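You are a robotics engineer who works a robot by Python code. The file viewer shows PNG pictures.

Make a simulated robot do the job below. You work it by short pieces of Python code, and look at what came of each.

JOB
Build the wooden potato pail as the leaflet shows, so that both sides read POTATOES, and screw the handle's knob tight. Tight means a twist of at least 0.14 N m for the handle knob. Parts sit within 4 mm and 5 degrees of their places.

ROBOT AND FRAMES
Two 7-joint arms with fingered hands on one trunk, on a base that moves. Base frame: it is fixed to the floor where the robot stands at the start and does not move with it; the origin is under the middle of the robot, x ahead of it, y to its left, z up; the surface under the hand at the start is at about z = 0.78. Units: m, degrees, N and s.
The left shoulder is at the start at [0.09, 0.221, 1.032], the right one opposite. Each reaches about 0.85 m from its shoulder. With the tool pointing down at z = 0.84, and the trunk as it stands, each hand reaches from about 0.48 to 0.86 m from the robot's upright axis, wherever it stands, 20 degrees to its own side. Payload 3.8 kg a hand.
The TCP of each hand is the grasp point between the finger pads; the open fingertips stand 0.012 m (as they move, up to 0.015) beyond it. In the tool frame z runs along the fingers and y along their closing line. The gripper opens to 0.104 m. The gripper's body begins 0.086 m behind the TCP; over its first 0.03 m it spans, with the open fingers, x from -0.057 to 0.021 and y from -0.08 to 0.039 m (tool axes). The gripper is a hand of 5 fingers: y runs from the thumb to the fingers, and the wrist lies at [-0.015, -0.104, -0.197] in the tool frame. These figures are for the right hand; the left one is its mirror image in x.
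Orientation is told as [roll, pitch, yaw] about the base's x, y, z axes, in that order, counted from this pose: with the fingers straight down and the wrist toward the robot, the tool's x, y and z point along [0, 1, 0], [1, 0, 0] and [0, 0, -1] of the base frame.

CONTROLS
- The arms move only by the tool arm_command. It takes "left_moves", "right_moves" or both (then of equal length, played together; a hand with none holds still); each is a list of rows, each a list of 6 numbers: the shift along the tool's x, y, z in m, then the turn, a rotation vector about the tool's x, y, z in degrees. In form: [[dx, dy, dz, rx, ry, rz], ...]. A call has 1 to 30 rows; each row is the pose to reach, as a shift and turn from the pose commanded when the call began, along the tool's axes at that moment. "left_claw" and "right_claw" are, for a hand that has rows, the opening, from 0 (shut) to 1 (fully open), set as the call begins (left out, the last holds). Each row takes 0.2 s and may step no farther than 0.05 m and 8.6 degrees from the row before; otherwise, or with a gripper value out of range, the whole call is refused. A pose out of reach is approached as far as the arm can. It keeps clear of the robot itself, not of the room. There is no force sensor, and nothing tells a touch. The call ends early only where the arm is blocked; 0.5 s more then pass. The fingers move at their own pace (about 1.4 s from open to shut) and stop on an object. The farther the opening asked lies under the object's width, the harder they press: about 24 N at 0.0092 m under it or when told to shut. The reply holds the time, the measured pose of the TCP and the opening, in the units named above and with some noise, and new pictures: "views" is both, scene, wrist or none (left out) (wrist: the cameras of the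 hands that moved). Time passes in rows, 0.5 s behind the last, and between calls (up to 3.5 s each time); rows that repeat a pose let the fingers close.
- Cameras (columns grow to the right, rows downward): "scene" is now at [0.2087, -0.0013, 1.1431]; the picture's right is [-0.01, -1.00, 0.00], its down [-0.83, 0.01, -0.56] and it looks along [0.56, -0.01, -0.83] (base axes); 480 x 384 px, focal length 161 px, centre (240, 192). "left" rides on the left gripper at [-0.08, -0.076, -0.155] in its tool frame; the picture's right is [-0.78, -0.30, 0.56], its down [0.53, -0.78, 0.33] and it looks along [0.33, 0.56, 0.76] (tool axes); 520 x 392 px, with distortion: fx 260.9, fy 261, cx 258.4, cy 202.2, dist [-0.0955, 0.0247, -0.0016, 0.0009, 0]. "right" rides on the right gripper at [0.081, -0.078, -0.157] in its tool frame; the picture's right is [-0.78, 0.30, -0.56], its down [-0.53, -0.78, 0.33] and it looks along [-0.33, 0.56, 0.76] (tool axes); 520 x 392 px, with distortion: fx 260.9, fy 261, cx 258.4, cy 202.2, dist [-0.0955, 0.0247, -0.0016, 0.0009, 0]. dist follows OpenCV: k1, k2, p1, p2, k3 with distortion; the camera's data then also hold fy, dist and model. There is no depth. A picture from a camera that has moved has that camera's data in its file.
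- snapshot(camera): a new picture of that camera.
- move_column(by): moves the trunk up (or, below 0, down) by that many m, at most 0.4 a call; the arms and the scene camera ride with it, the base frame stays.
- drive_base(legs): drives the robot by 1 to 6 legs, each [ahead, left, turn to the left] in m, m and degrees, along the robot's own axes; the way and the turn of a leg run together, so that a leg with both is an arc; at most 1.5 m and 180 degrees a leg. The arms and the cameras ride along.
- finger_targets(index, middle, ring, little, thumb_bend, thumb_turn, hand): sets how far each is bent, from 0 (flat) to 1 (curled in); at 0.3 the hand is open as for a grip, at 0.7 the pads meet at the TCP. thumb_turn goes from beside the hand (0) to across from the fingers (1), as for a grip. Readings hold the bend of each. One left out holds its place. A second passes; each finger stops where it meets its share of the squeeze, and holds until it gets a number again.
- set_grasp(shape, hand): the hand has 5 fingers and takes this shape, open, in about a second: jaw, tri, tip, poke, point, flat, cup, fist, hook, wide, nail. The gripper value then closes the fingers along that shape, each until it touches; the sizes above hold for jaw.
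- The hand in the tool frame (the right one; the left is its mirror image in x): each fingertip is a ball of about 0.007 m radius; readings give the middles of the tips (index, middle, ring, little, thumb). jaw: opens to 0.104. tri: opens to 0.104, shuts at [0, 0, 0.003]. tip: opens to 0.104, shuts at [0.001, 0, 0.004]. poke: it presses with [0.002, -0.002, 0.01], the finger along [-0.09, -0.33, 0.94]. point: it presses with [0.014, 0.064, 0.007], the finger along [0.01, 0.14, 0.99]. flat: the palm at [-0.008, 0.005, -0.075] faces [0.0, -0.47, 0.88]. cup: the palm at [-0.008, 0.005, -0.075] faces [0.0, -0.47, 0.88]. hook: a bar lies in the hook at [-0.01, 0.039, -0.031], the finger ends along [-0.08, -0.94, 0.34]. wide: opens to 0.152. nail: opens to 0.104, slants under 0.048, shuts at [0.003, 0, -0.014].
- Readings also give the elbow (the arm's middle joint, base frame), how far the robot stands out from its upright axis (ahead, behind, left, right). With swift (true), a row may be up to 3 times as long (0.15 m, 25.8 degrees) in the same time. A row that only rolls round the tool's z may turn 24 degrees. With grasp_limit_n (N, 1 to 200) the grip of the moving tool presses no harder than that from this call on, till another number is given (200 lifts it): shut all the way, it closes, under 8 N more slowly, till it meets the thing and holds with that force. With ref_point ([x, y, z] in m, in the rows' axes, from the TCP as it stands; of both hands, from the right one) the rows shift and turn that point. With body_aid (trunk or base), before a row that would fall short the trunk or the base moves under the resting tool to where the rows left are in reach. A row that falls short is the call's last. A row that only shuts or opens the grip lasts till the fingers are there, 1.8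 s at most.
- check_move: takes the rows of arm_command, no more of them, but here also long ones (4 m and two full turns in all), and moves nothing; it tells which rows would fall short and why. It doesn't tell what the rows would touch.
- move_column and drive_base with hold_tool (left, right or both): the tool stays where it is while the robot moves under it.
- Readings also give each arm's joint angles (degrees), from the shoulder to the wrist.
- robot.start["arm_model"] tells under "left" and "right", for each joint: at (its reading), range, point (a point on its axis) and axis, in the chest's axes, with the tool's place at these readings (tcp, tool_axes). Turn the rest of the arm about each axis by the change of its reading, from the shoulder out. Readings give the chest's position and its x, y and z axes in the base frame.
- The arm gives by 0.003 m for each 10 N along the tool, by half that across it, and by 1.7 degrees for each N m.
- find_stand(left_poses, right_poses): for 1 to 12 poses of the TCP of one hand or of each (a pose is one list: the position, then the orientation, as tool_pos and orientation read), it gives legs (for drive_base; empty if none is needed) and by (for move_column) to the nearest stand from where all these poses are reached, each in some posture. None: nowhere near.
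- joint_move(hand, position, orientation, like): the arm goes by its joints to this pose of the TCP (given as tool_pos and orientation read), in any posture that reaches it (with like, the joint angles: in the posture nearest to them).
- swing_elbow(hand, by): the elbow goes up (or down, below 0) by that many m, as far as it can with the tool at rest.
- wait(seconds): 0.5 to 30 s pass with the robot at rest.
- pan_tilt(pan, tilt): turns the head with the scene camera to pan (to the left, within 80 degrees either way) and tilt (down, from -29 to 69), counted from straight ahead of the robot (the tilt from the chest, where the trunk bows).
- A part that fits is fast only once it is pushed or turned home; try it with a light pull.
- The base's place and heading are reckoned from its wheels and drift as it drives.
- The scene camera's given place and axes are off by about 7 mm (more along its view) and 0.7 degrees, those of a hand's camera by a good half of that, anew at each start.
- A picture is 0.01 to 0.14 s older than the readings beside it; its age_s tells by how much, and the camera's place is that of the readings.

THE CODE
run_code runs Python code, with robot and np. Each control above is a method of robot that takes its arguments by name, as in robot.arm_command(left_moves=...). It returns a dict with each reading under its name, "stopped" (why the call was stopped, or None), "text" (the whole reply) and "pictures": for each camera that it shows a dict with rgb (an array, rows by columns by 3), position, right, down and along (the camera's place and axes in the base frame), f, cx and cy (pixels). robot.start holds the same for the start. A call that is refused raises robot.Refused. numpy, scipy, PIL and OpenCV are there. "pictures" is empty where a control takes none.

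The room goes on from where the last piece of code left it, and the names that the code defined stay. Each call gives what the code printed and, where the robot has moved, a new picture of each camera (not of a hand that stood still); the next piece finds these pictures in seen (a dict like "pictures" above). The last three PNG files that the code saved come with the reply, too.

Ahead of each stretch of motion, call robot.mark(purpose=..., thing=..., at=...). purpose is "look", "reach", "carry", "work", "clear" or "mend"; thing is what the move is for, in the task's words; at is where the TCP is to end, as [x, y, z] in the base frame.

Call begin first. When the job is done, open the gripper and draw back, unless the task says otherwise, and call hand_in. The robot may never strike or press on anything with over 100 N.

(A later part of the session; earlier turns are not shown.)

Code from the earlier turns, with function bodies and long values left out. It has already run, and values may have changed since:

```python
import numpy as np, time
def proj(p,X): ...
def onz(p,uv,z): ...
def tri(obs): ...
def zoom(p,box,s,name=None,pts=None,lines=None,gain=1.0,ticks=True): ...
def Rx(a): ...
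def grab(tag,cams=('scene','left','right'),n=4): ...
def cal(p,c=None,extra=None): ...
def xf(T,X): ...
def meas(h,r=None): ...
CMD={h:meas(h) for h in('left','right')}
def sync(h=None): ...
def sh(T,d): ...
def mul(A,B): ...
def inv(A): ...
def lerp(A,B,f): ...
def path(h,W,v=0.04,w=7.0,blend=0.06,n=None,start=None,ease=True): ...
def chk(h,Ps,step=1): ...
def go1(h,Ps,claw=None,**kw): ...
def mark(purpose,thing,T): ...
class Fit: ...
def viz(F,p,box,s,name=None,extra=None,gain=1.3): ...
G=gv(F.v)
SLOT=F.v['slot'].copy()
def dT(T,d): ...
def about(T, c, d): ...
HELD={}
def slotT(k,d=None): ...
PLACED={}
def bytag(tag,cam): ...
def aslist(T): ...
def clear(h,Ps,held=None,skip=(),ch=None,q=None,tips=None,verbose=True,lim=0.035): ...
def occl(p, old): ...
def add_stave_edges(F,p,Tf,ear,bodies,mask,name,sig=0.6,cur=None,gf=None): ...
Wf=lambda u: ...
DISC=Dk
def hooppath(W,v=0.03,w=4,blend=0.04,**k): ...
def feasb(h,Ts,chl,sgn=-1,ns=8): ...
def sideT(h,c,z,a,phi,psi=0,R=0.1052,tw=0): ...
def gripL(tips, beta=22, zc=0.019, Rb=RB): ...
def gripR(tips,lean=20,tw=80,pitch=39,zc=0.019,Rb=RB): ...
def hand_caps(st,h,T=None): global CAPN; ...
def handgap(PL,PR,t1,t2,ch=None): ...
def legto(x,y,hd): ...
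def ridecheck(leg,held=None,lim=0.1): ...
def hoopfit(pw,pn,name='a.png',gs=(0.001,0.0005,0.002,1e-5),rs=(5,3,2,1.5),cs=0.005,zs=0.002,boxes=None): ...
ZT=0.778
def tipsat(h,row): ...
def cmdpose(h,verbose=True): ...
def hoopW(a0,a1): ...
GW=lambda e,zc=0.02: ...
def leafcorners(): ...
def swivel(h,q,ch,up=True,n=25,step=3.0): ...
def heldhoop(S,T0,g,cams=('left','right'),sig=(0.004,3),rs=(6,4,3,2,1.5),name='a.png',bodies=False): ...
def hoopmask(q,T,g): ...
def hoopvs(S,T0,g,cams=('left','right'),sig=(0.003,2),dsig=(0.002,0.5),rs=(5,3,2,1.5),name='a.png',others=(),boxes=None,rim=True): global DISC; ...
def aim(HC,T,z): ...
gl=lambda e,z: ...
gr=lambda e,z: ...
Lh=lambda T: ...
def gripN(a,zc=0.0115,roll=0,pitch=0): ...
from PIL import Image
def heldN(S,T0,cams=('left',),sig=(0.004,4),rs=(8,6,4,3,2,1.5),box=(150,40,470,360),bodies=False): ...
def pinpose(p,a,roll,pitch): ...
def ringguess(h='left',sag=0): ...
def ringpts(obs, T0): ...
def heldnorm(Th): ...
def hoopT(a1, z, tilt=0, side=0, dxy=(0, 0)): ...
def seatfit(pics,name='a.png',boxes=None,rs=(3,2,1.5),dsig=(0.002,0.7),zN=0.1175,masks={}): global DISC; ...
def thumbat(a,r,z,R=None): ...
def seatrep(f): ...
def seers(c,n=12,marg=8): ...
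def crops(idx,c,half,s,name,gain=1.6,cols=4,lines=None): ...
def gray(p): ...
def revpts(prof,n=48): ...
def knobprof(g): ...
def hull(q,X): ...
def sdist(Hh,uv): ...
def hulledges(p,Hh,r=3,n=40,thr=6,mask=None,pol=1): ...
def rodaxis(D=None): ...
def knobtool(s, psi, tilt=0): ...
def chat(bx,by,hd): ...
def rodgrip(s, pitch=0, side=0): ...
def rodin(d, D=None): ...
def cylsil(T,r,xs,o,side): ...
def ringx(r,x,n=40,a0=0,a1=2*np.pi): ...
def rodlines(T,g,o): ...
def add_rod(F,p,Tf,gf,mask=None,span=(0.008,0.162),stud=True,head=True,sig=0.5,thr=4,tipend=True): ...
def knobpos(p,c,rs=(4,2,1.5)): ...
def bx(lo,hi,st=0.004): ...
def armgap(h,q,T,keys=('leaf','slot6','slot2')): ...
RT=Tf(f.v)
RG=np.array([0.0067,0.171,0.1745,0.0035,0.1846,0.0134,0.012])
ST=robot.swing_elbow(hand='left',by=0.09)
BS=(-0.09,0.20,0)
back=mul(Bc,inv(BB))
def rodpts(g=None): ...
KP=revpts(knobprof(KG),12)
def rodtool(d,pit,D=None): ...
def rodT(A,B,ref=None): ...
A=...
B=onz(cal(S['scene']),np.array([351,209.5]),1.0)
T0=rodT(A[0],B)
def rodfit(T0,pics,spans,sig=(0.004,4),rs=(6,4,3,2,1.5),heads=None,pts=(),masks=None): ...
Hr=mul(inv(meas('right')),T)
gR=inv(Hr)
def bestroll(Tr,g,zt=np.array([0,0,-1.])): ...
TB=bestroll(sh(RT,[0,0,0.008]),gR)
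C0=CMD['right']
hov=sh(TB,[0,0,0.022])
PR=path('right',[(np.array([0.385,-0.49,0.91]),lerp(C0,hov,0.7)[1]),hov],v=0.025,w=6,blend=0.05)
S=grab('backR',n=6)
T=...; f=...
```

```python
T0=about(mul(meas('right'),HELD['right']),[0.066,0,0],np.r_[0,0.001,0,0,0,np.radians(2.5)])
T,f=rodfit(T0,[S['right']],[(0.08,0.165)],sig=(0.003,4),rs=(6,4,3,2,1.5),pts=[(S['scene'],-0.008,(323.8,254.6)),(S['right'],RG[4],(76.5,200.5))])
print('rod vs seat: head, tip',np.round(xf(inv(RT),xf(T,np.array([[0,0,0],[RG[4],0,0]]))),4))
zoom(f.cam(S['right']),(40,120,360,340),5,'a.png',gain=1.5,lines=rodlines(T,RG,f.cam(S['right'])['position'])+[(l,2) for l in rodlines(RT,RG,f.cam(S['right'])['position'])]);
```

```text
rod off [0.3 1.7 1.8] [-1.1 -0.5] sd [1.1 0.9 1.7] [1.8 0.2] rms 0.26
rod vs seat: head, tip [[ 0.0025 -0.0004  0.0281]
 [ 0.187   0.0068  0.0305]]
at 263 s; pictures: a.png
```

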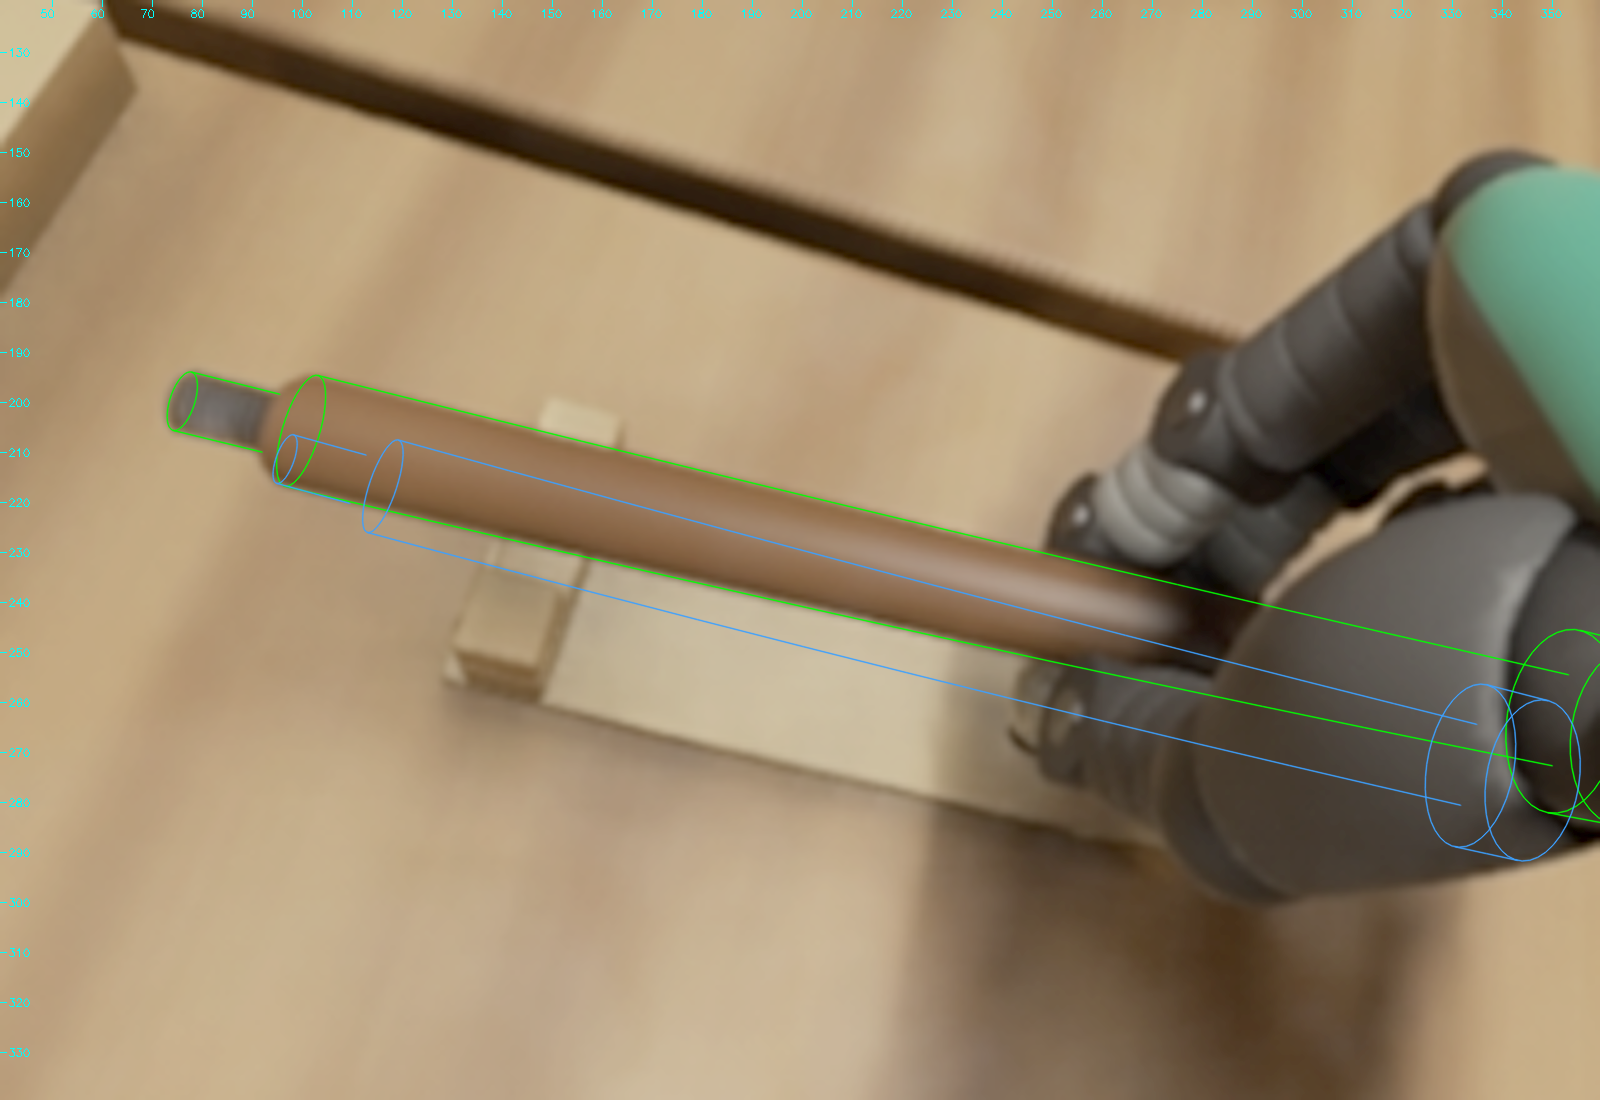

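```python
C0=CMD['right'];e=meas('right')[0]-C0[0]
Tl=sh(C0,[-0.002,-0.003,-0.0215])
go1('right',path('right',[Tl],v=0.008))
print(np.round(xf(meas('right'),np.array(ST['right_fingertips'])[[0,1,4]])[:,2]-ZT,4))
go1('right',[Tl],claw=0.33)
S=grab('relR',('right',),n=6)
T,f=rodfit(RT,[S['right']],[(0.08,0.165)],sig=(0.003,2),rs=(6,4,3,2,1.5))
print('rod vs seat: head, tip',np.round(xf(inv(RT),xf(T,np.array([[0,0,0],[RG[4],0,0]]))),4),ST['right_fingertips'])
zoom(f.cam(S['right']),(40,120,360,340),5,'a.png',gain=1.5,lines=rodlines(T,RG,f.cam(S['right'])['position']));
```

```text
t 264.5 stopped None base [0.0479, -0.1499, -12.2] chest [0.0371, -0.1487, 1.2218]
  right [0.4079, -0.5005, 0.7984] [16.2, 3.0, -97.8] open 0.0 err mm [ 0.9 -0.8  0.3] deg [-0.3 -0.2 -0. ] q [77.1, 52.2, -111.6, 112.3, 38.4, -90.0, 166.5]
[0.0185 0.0152 0.0182]
t 266.4 stopped None base [0.0479, -0.1499, -12.2] chest [0.0372, -0.1487, 1.2218]
  right [0.408, -0.5005, 0.7985] [16.2, 3.0, -97.8] open 0.0336 err mm [ 1.  -0.8  0.4] deg [-0.3 -0.2 -0. ] q [77.1, 52.2, -111.6, 112.3, 38.4, -90.0, 166.5]
rod off [-1.   0.7  1.8] [-0.4  0.1] sd [1.2 1.  1.6] [1.5 0.5] rms 0.43
rod vs seat: head, tip [[-0.0009  0.0006  0.0011]
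 [ 0.1836  0.0008  0.0024]] [[0.0085, 0.024, 0.0038], [-0.0079, 0.0246, 0.0033], [-0.025, -0.0069, -0.0546], [-0.0362, -0.0075, -0.062], [-0.0012, -0.0254, 0.003]]
at 266 s; pictures: scene, right, a.png
```

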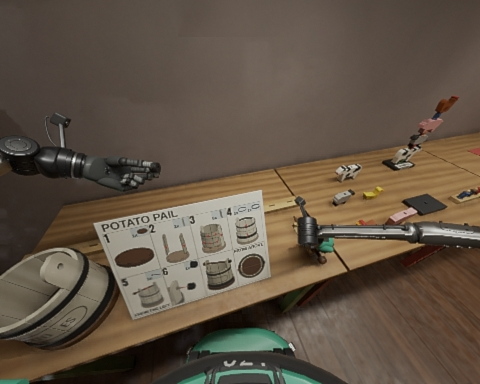

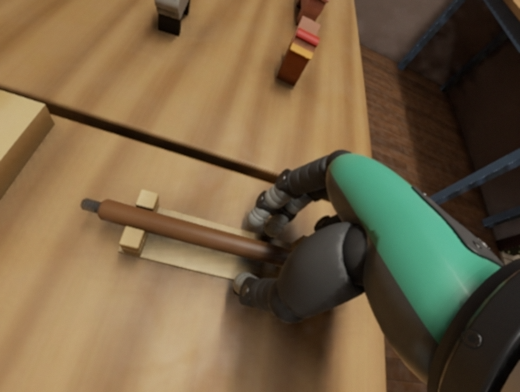

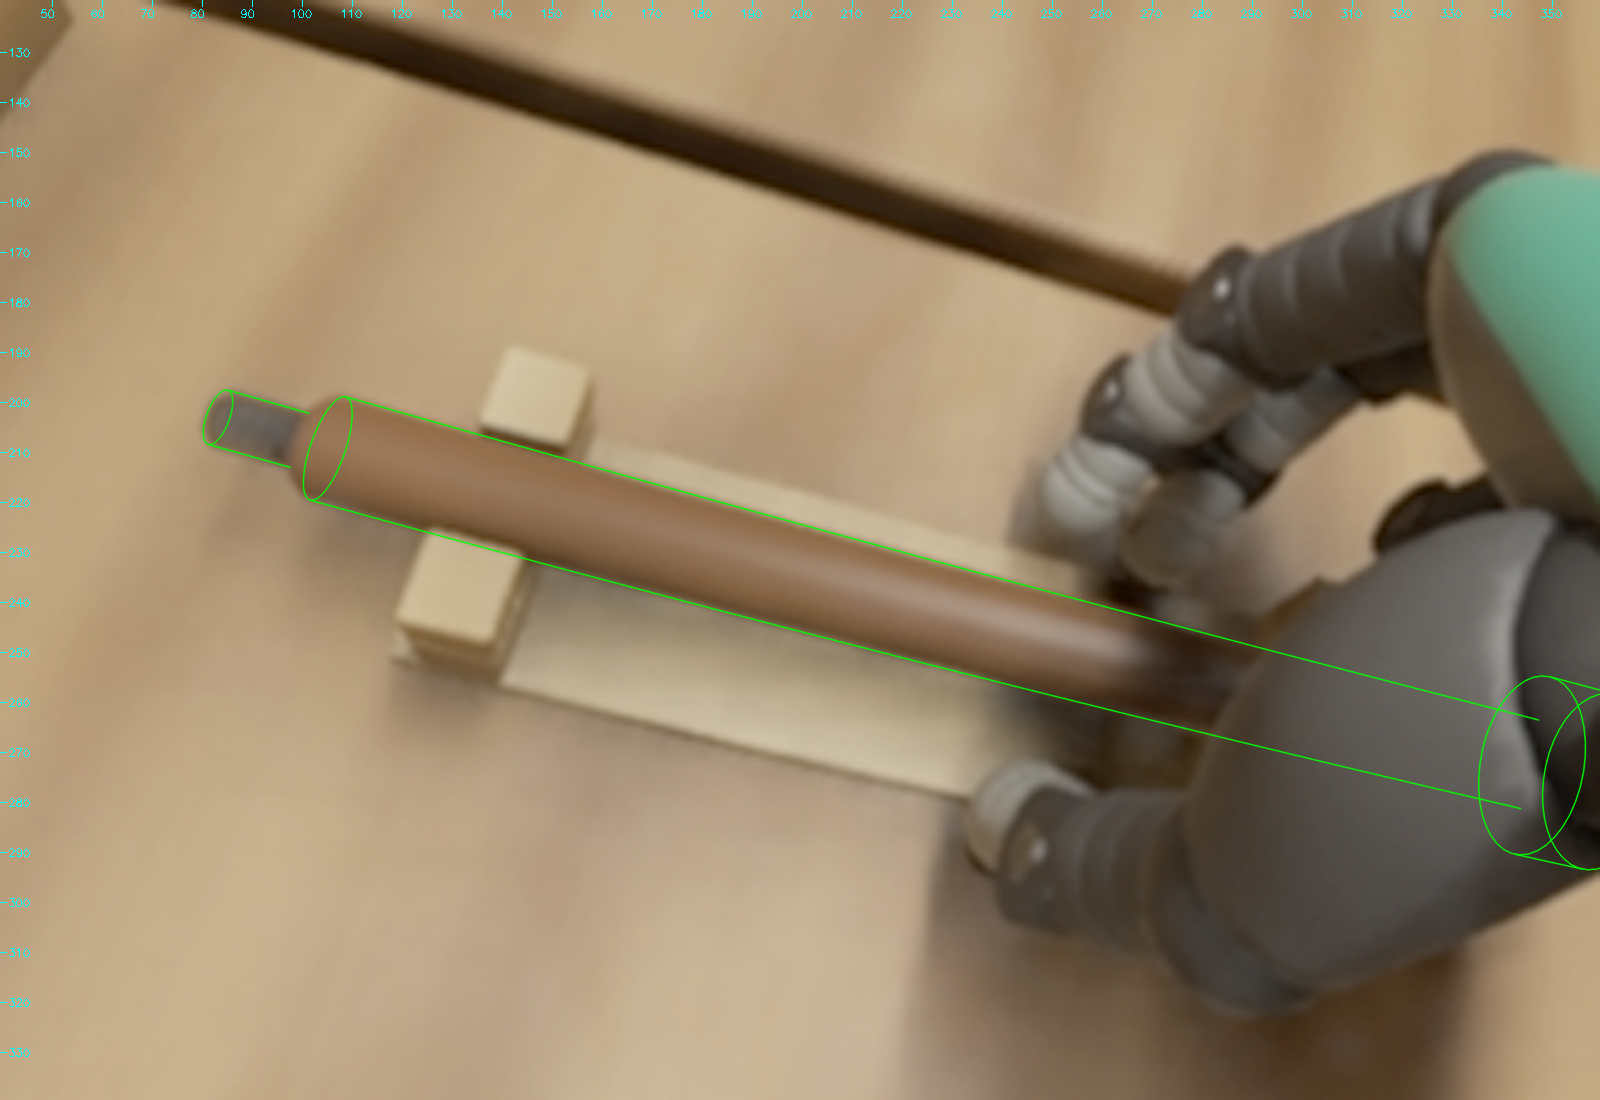

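```python
T0=RT;f=Fit();f.add('d',np.zeros(6),[.005,.005,.005,1e-6,np.radians(.1),np.radians(3)]);f.add('g',RG,[.0005,.003,.003,.0005,.004,.001,.002]);f.add('sl',[0.,0.],[0.002,0.0004])
pp=[bytag('atK','right'),bytag('atK','scene'),bytag('preK','right'),bytag('atKnob','right')]
for r_ in(4,3,2,1.5):
    f.terms=[];Tf=lambda v:dT(T0,v['d']);Tf2=lambda v:dT(T0,v['d']+np.r_[v['sl'],0,0,0,0])
    for p in pp:add_rod(f,p,Tf,lambda v:v['g'],mask=occl(p,0) if p['cam']!='scene' else None,head=p['tag']=='atK',span=(0.008,0.162) if p['tag']=='atK' else (0.075,0.165),sig=0.5 if p['cam']!='scene' else 0.8)
    add_rod(f,S['right'],Tf2,lambda v:v['g'],mask=occl(S['right'],0),head=False,span=(0.075,0.165))
    f.search(r_);f.solve(2)
f.rep(['d','g','sl']);RT2=Tf2(f.v);print(RT2[0])
for k in f.v:
    if k.startswith('pic_'):print(np.round(f.v[k][:3]*1e3,1),np.round(np.degrees(f.v[k][3:]),2))
```

```text
rms 0.49 med 0.22
d [-0.0005 -0.0007 -0.0013  0.     -0.     -0.0007] sd [0.0012 0.0011 0.0023 0.     0.0017 0.0014]
g [0.0068 0.171  0.1745 0.0036 0.1855 0.0136 0.012 ] sd [0.0001 0.003  0.003  0.0001 0.0017 0.0002 0.002 ]
sl [-0.      0.0001] sd [0.0011 0.0004]
[ 0.3405 -0.5016  0.8024]
[ 0.1 -0.2  0.4] [-0.01  0.02  0.07]
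[ 0.3 -0.2 -0.1] [ 0.03  0.06 -0.02]
[-0.1  0.3 -0.4] [-0.   -0.01 -0.03]
[-0.   0.5 -0.4] [-0.   -0.   -0.04]
[-0.  -0.2  0.4] [ 0.01  0.   -0.01]
at 266 s; pictures: none, as the robot has not moved
```

```python
RT=(np.array([0.3406,-0.5013,0.8030]),RT2[1])
TR=sh(mul(RT,rodgrip(0.066)),[0,0,0.0028])
go1('right',path('right',[TR],v=0.01,w=5))
print('rod in tool',np.round(xf(inv(meas('right')),xf(RT,np.array([[0.066,0,0],[0.18,0,0]]))),4))
go1('right',[TR]*2,claw=0.04,grasp_limit_n=14)
print(ST['right_fingertips'],ST['right_bend'])
S=grab('pinchR2',('right',),n=4)
zoom(cal(S['right']),(40,120,360,340),5,'a.png',gain=1.5,lines=rodlines(RT,RG,cal(S['right'])['position']));
```

```text
t 268.0 stopped None base [0.0479, -0.1499, -12.2] chest [0.0371, -0.1487, 1.2218]
  right [0.4051, -0.4985, 0.8085] [-0.1, 0.0, -87.6] open 0.0336 err mm [-1.4 -0.  -0.3] deg [-0.   0.1 -0. ] q [80.6, 48.1, -110.9, 107.2, 48.3, -94.1, 145.4]
rod in tool [[ 0.0014  0.0001  0.0055]
 [ 0.1154 -0.      0.0053]]
t 269.5 stopped None base [0.0479, -0.1499, -12.2] chest [0.0371, -0.149, 1.2218]
  right [0.4054, -0.4994, 0.8094] [-0.2, -0.2, -87.6] open 0.0092 err mm [-1.1 -0.9  0.6] deg [-0.2  0.2 -0. ] q [80.6, 48.2, -110.9, 107.2, 48.3, -94.1, 145.5]
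[[0.0095, 0.0111, 0.0041], [-0.0077, 0.0114, 0.0034], [-0.0246, -0.0068, -0.0613], [-0.0354, -0.0071, -0.0671], [-0.0005, -0.0121, 0.0021]] [0.67, 0.67, 0.99, 1.0, 0.66, 1.0]
at 269 s; pictures: scene, right, a.png
```

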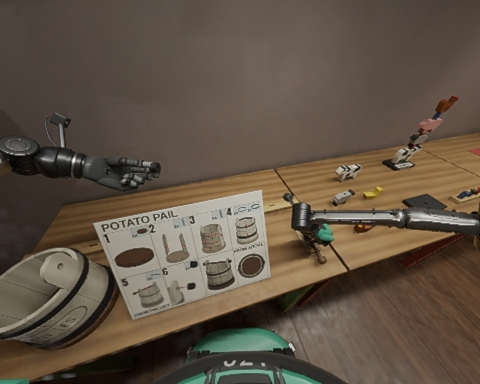

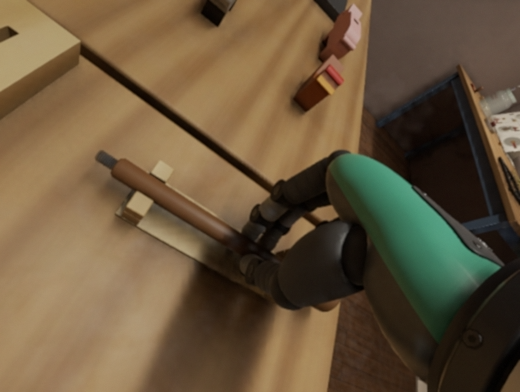

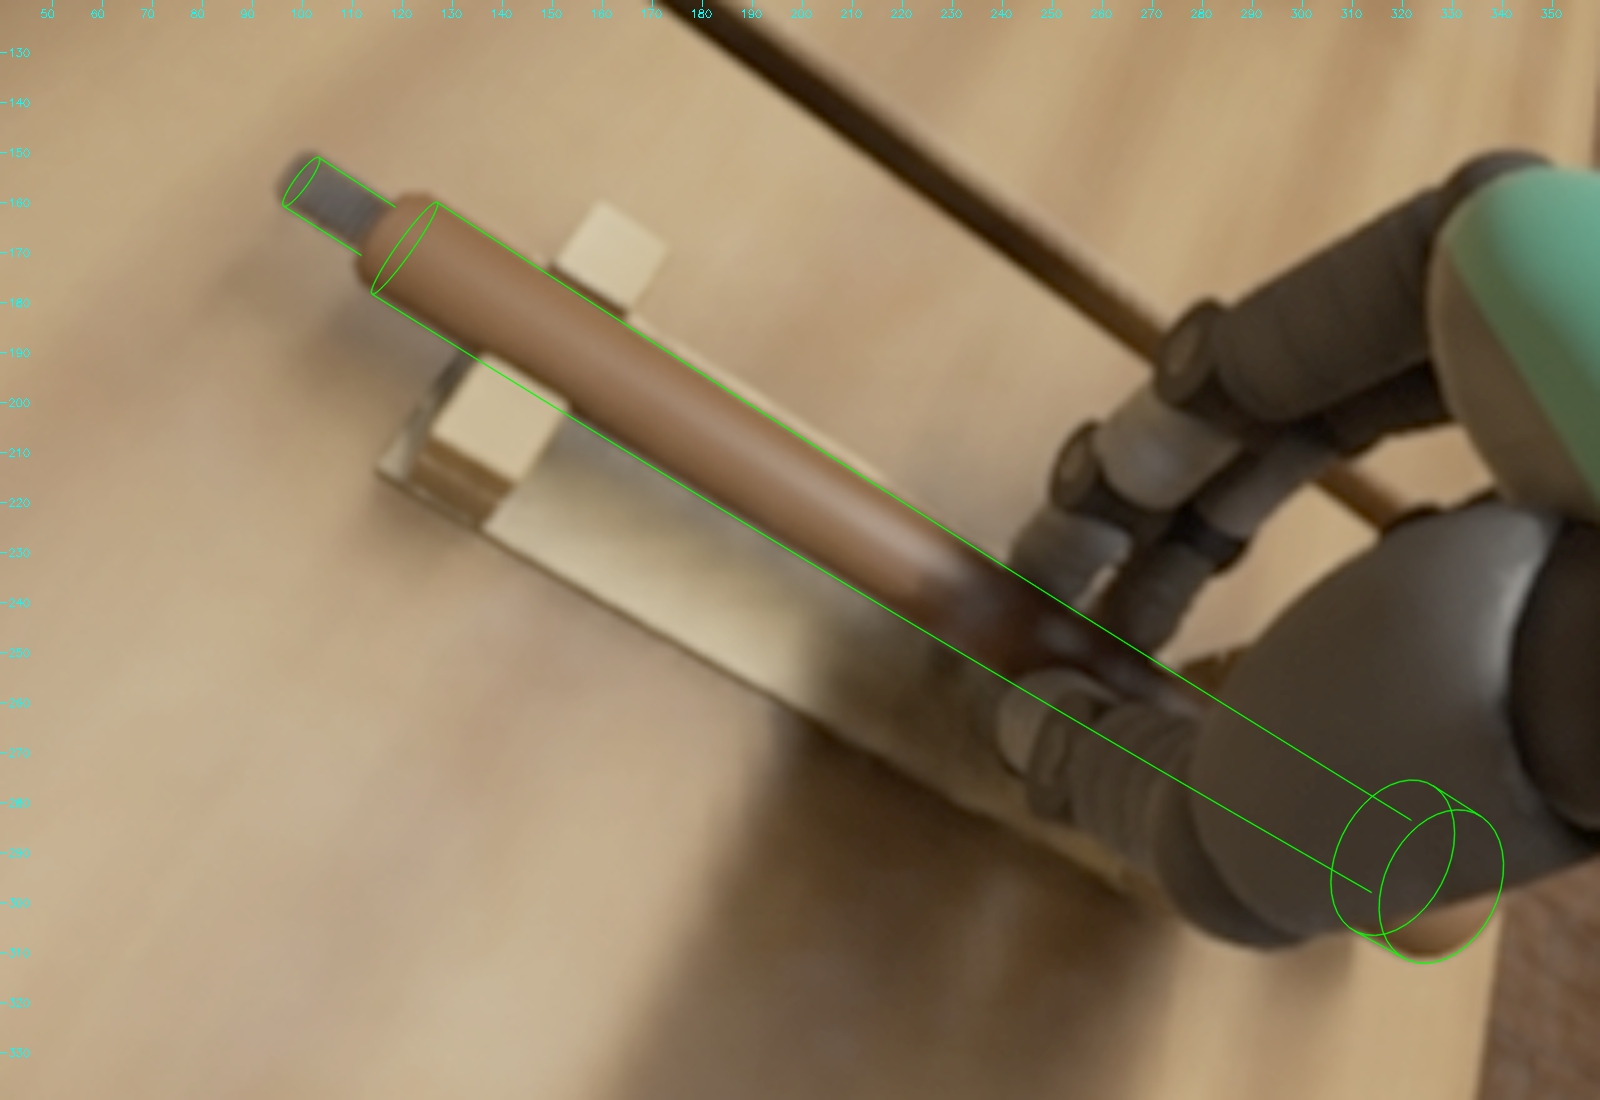

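```python
HELD['right']=mul(inv(meas('right')),RT)
mark('carry','handle rod',sh(TR,[0,0,0.025]))
go1('right',path('right',[sh(TR,[0,0,0.025])],v=0.007))
print(ST['right_fingertips'],ST['right_bend'])
S=grab('liftR2',('right','scene'),n=4)
zoom(cal(S['right']),(40,120,360,340),5,'a.png',gain=1.5,lines=rodlines(mul(meas('right'),HELD['right']),RG,cal(S['right'])['position']));
```

```text
t 271.0 stopped None base [0.0479, -0.1499, -12.2] chest [0.0372, -0.1486, 1.2215]
  right [0.4059, -0.4992, 0.8331] [-0.2, -0.1, -87.6] open 0.0093 err mm [-0.6 -0.7 -0.7] deg [-0.1  0.2 -0. ] q [83.9, 49.8, -110.8, 110.2, 50.4, -96.0, 144.7]
[[0.0095, 0.0111, 0.0041], [-0.0077, 0.0114, 0.0034], [-0.0249, -0.0049, -0.0657], [-0.0366, -0.0051, -0.0695], [-0.0005, -0.0121, 0.0021]] [0.67, 0.67, 1.0, 1.0, 0.65, 1.0]
at 271 s; pictures: scene, right, a.png
```

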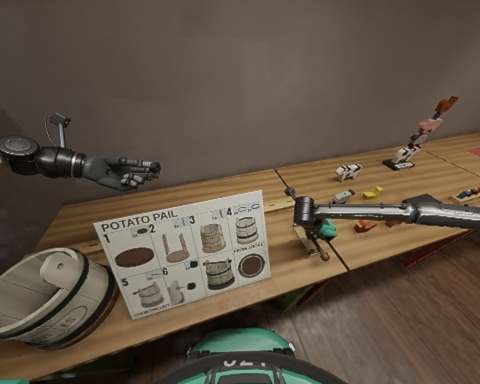

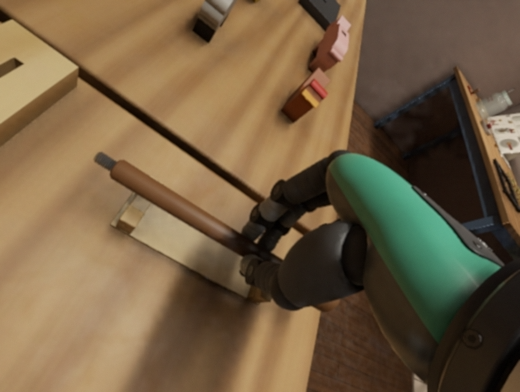

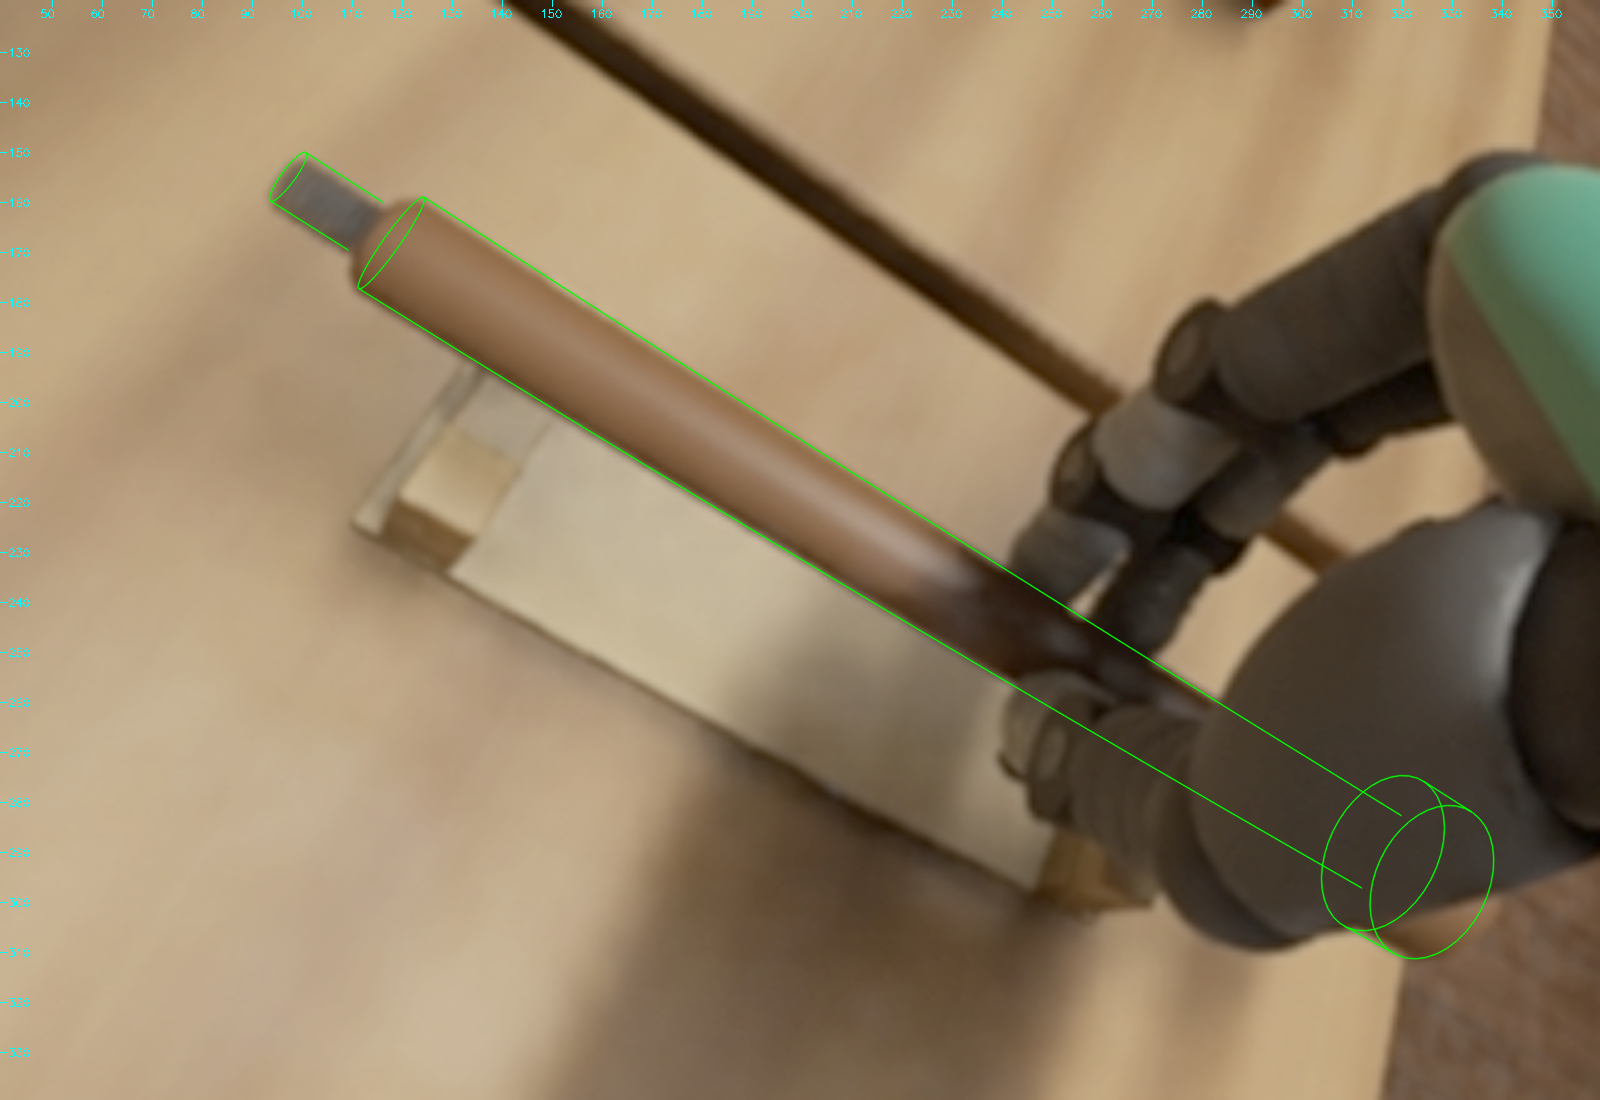

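```python
gR=inv(HELD['right']);C0=CMD['right']
TRc=mul(back,sh(rodtool(0.29,10),[-0.12,0,-0.01]))
PR=path('right',[(np.array([0.378,-0.49,0.92]),lerp(C0,TRc,0.45)[1]),TRc],v=0.025,w=7,blend=0.05)
clear('right',PR,held=rodpts(),lim=0.07,skip=('vblock','table'))
mark('carry','handle rod',rodtool(0.2,-15))
go1('right',PR);print(ST['right_fingertips'],ST['right_bend'],ST['left_fingertips'])
S=grab('liftR3',n=6)
T,f=rodfit(mul(meas('right'),HELD['right']),[S['right'],S['scene'],S['left']],[(0.08,0.165),(0.09,0.165),(0.09,0.165)],sig=(0.002,2),rs=(4,3,2,1.5))
Hr=mul(inv(meas('right')),T);print('axis in tool',np.round(Hr[1][:,0],3),'at x=0:',np.round(Hr[0]-Hr[1][:,0]*Hr[0][0]/Hr[1][0,0],4),'s',-Hr[0][0]/Hr[1][0,0])
Image.fromarray(np.hstack([viz(f,S['left'],(255,270,355,340),9,extra=rodlines(T,RG,f.cam(S['left'])['position']))[:630],viz(f,S['scene'],(275,190,365,253),10,extra=rodlines(T,RG,f.cam(S['scene'])['position']))])).save('a.png')
viz(f,S['right'],(60,120,360,320),5,'b.png',extra=rodlines(T,RG,f.cam(S['right'])['position']));
leg=legto(*BS);print(leg);ridecheck(leg,{'left':xf(mul(meas('left'),HELD['left']),KP),'right':xf(T,rodpts())},lim=0.1)
```

```text
right 14 rows; ik err 0.0 q end [ 91.  83. -91. 137.  65. -72.  56.] | leaf-held 52@11, leaf-cam 56@2, rackR-held 69@0
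t 274.3 stopped None base [0.0479, -0.1499, -12.2] chest [0.0371, -0.1486, 1.2219]
  right [0.3688, -0.4674, 0.9885] [-0.3, 9.7, -9.9] open 0.0093 err mm [ 1.3 -0.6  0.3] deg [-0.1 -0.1 -0. ] q [103.2, 83.0, -103.3, 137.1, 64.9, -70.3, 56.7]
[[0.0095, 0.0111, 0.0041], [-0.0077, 0.0114, 0.0034], [-0.0249, -0.0049, -0.0657], [-0.0366, -0.0051, -0.0695], [-0.0005, -0.0121, 0.0021]] [0.67, 0.67, 1.0, 1.0, 0.65, 1.0] [[-0.0078, 0.0174, 0.0039], [0.0089, 0.0165, 0.0036], [0.0248, -0.0046, -0.0668], [0.0364, -0.0056, -0.0702], [0.0006, -0.0167, 0.0022]]
rod off [0.7 1.3 1.6] [-1.3  0.8] sd [0.8 0.8 1. ] [0.5 0.2] rms 0.52
axis in tool [ 1.    -0.015 -0.026] at x=0: [ 0.     -0.0016  0.0057] s 0.06410870422454416
[-0.1746, 0.3339, 12.2]
left [0.386 0.427 1.108] [('leaf', 50, 'f3', 0.21), ('slot2', 37, 'f3', 0.71), ('slot6', 76, 'f3', 0.36), ('slot1', 97, 'f3', 0.64), ('slot0', 97, 'f3', 0.43), ('slot7', 97, 'f3', 0.43)]
right [ 0.291 -0.043  0.988] [('leaf', 50, 'f0', 0.36)]
at 274 s; pictures: scene, right, a.png, b.png
```

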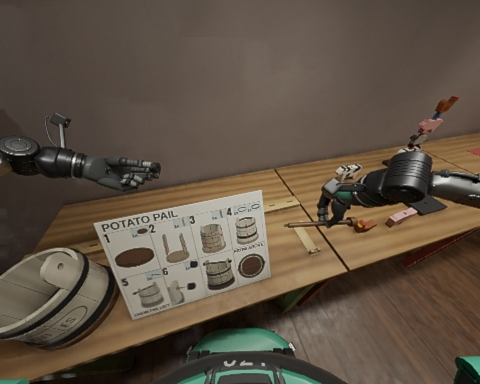

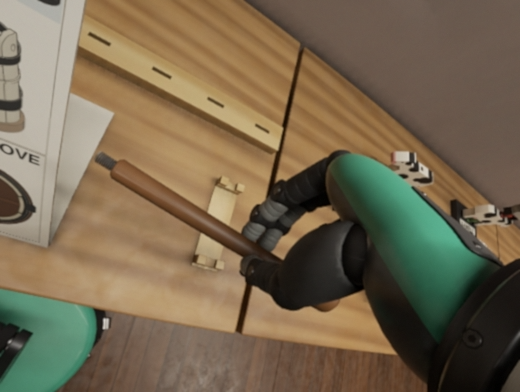

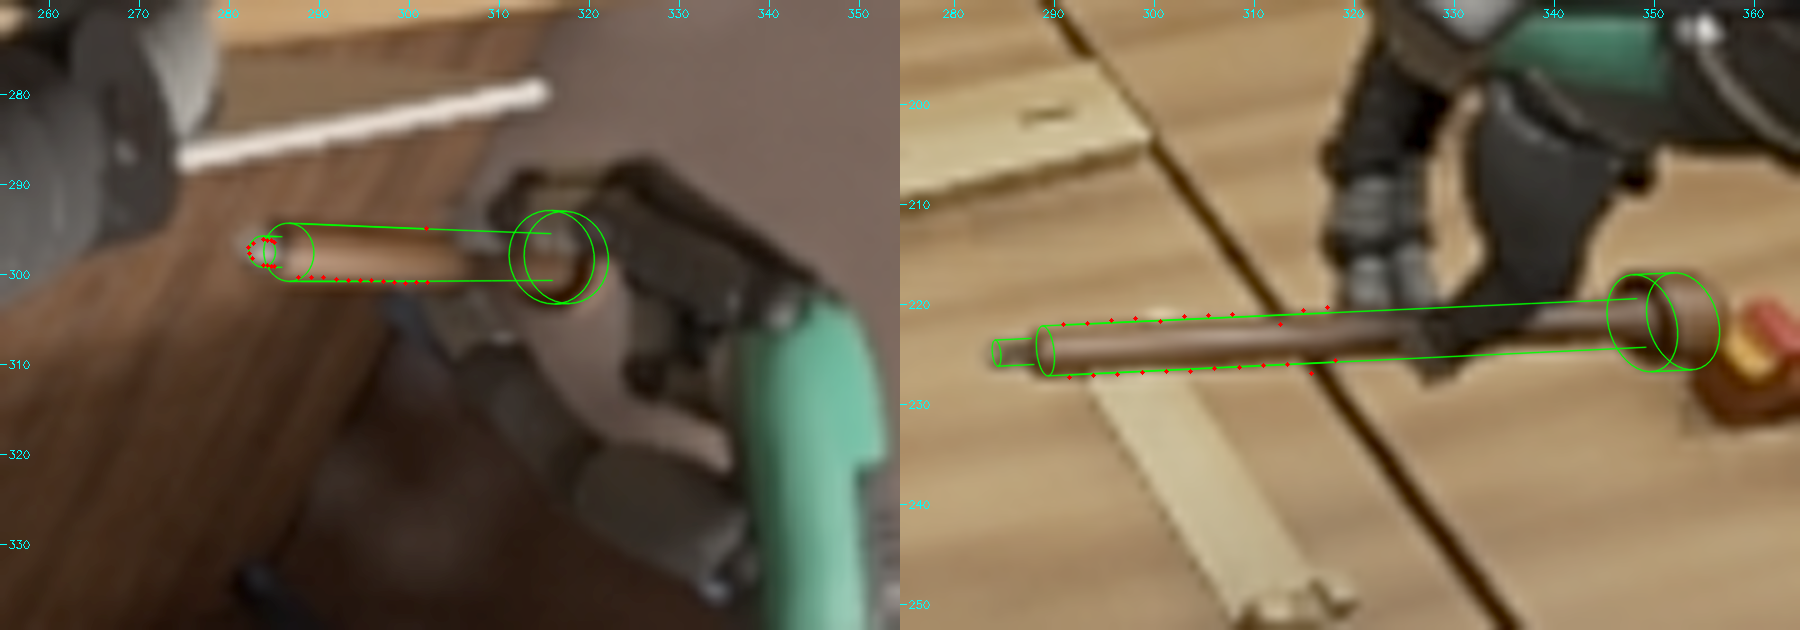

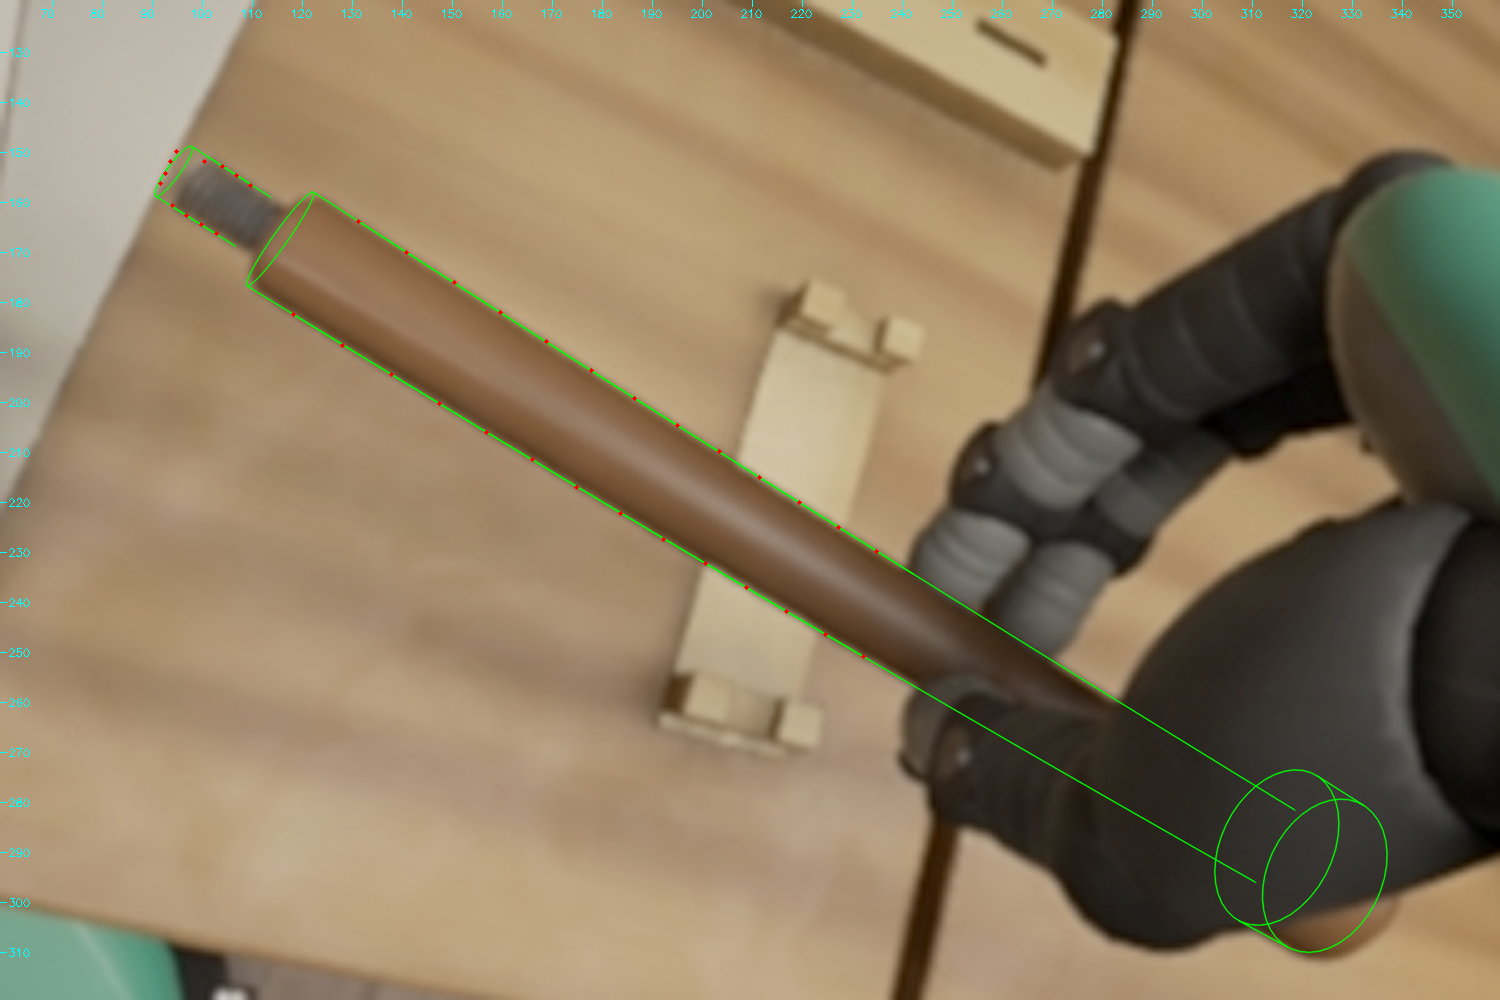

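```python
ST=robot.drive_base(legs=[leg]);print(ST['stopped'],ST['t'],ST['robot x, y, heading'],ST['left_tool_pos'],ST['left_orientation'],ST['right_tool_pos'],ST['right_orientation'],ST['right_fingertips'],ST['left_fingertips'])
sync();S=grab('atB',n=6)
def pailfit(pics,dsig=(0.006,1),rs=(6,4,3,2,1.5),masks={},f=None):
    global DISC
    f=Fit();f.add('disc',DISC,[dsig[0],dsig[0],0.0006,dsig[1],1e-6]);f.add('slot',SLOT,1e-6)
    for j in PLACED:f.add('pl%d'%j,np.zeros(6),np.r_[[.0004]*3,np.radians([.4,.6,.9])])
    Pf=lambda j:lambda v:dT(slotT(j,v['disc']),v['pl%d'%j])
    for r_ in rs:
        f.terms=[];bod=[(Pf(j)(f.v),PLACED[j]['ear']) for j in PLACED]
        for p in pics:
            m=occl(p,0);f.pic(p)
            for j in PLACED:add_stave_edges(f,p,Pf(j),PLACED[j]['ear'],bod,m,'pl',sig=0.7,gf=lambda v:G,cur=['ibot','to','ti'])
        f.search(r_);f.solve(2)
    print('disc',np.round(f.v['disc'],4),'moved',np.round((f.v['disc']-DISC)[:3]*1e3,1),'sd',np.round(f.sd['disc'][:4]*[1e3,1e3,1e3,1],1),'rms',round(f.rms,2));DISC=f.v['disc'].copy();return f
f=pailfit([S['scene'],S['left'],S['right']])
Image.fromarray(np.hstack([viz(f,S[c],(0,0,520,392),1.9,gain=1.4) for c in('left','right')])).save('b.png')
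viz(f,S['scene'],(140,140,380,300),6,'a.png');
```

```text
None 277.5 [-0.0905, 0.1951, 0.5] [0.3869, 0.4276, 1.1074] [-89.8, 60.1, 2.7] [0.2897, -0.0419, 0.9867] [-0.1, 9.8, 2.6] [[0.0095, 0.0111, 0.0041], [-0.0077, 0.0114, 0.0034], [-0.0249, -0.0049, -0.0657], [-0.0366, -0.0051, -0.0695], [-0.0005, -0.0121, 0.0021]] [[-0.0078, 0.0174, 0.0039], [0.0089, 0.0165, 0.0036], [0.0248, -0.0046, -0.0668], [0.0364, -0.0056, -0.0702], [0.0006, -0.0167, 0.0022]]
disc [0.3942 0.2684 0.8029 3.2103 0.0905] moved [-0.2  0.3  0.5] sd [1.1 1.2 0.5 0.6] rms 0.45
at 277 s; pictures: scene, right, left, b.png, a.png
```

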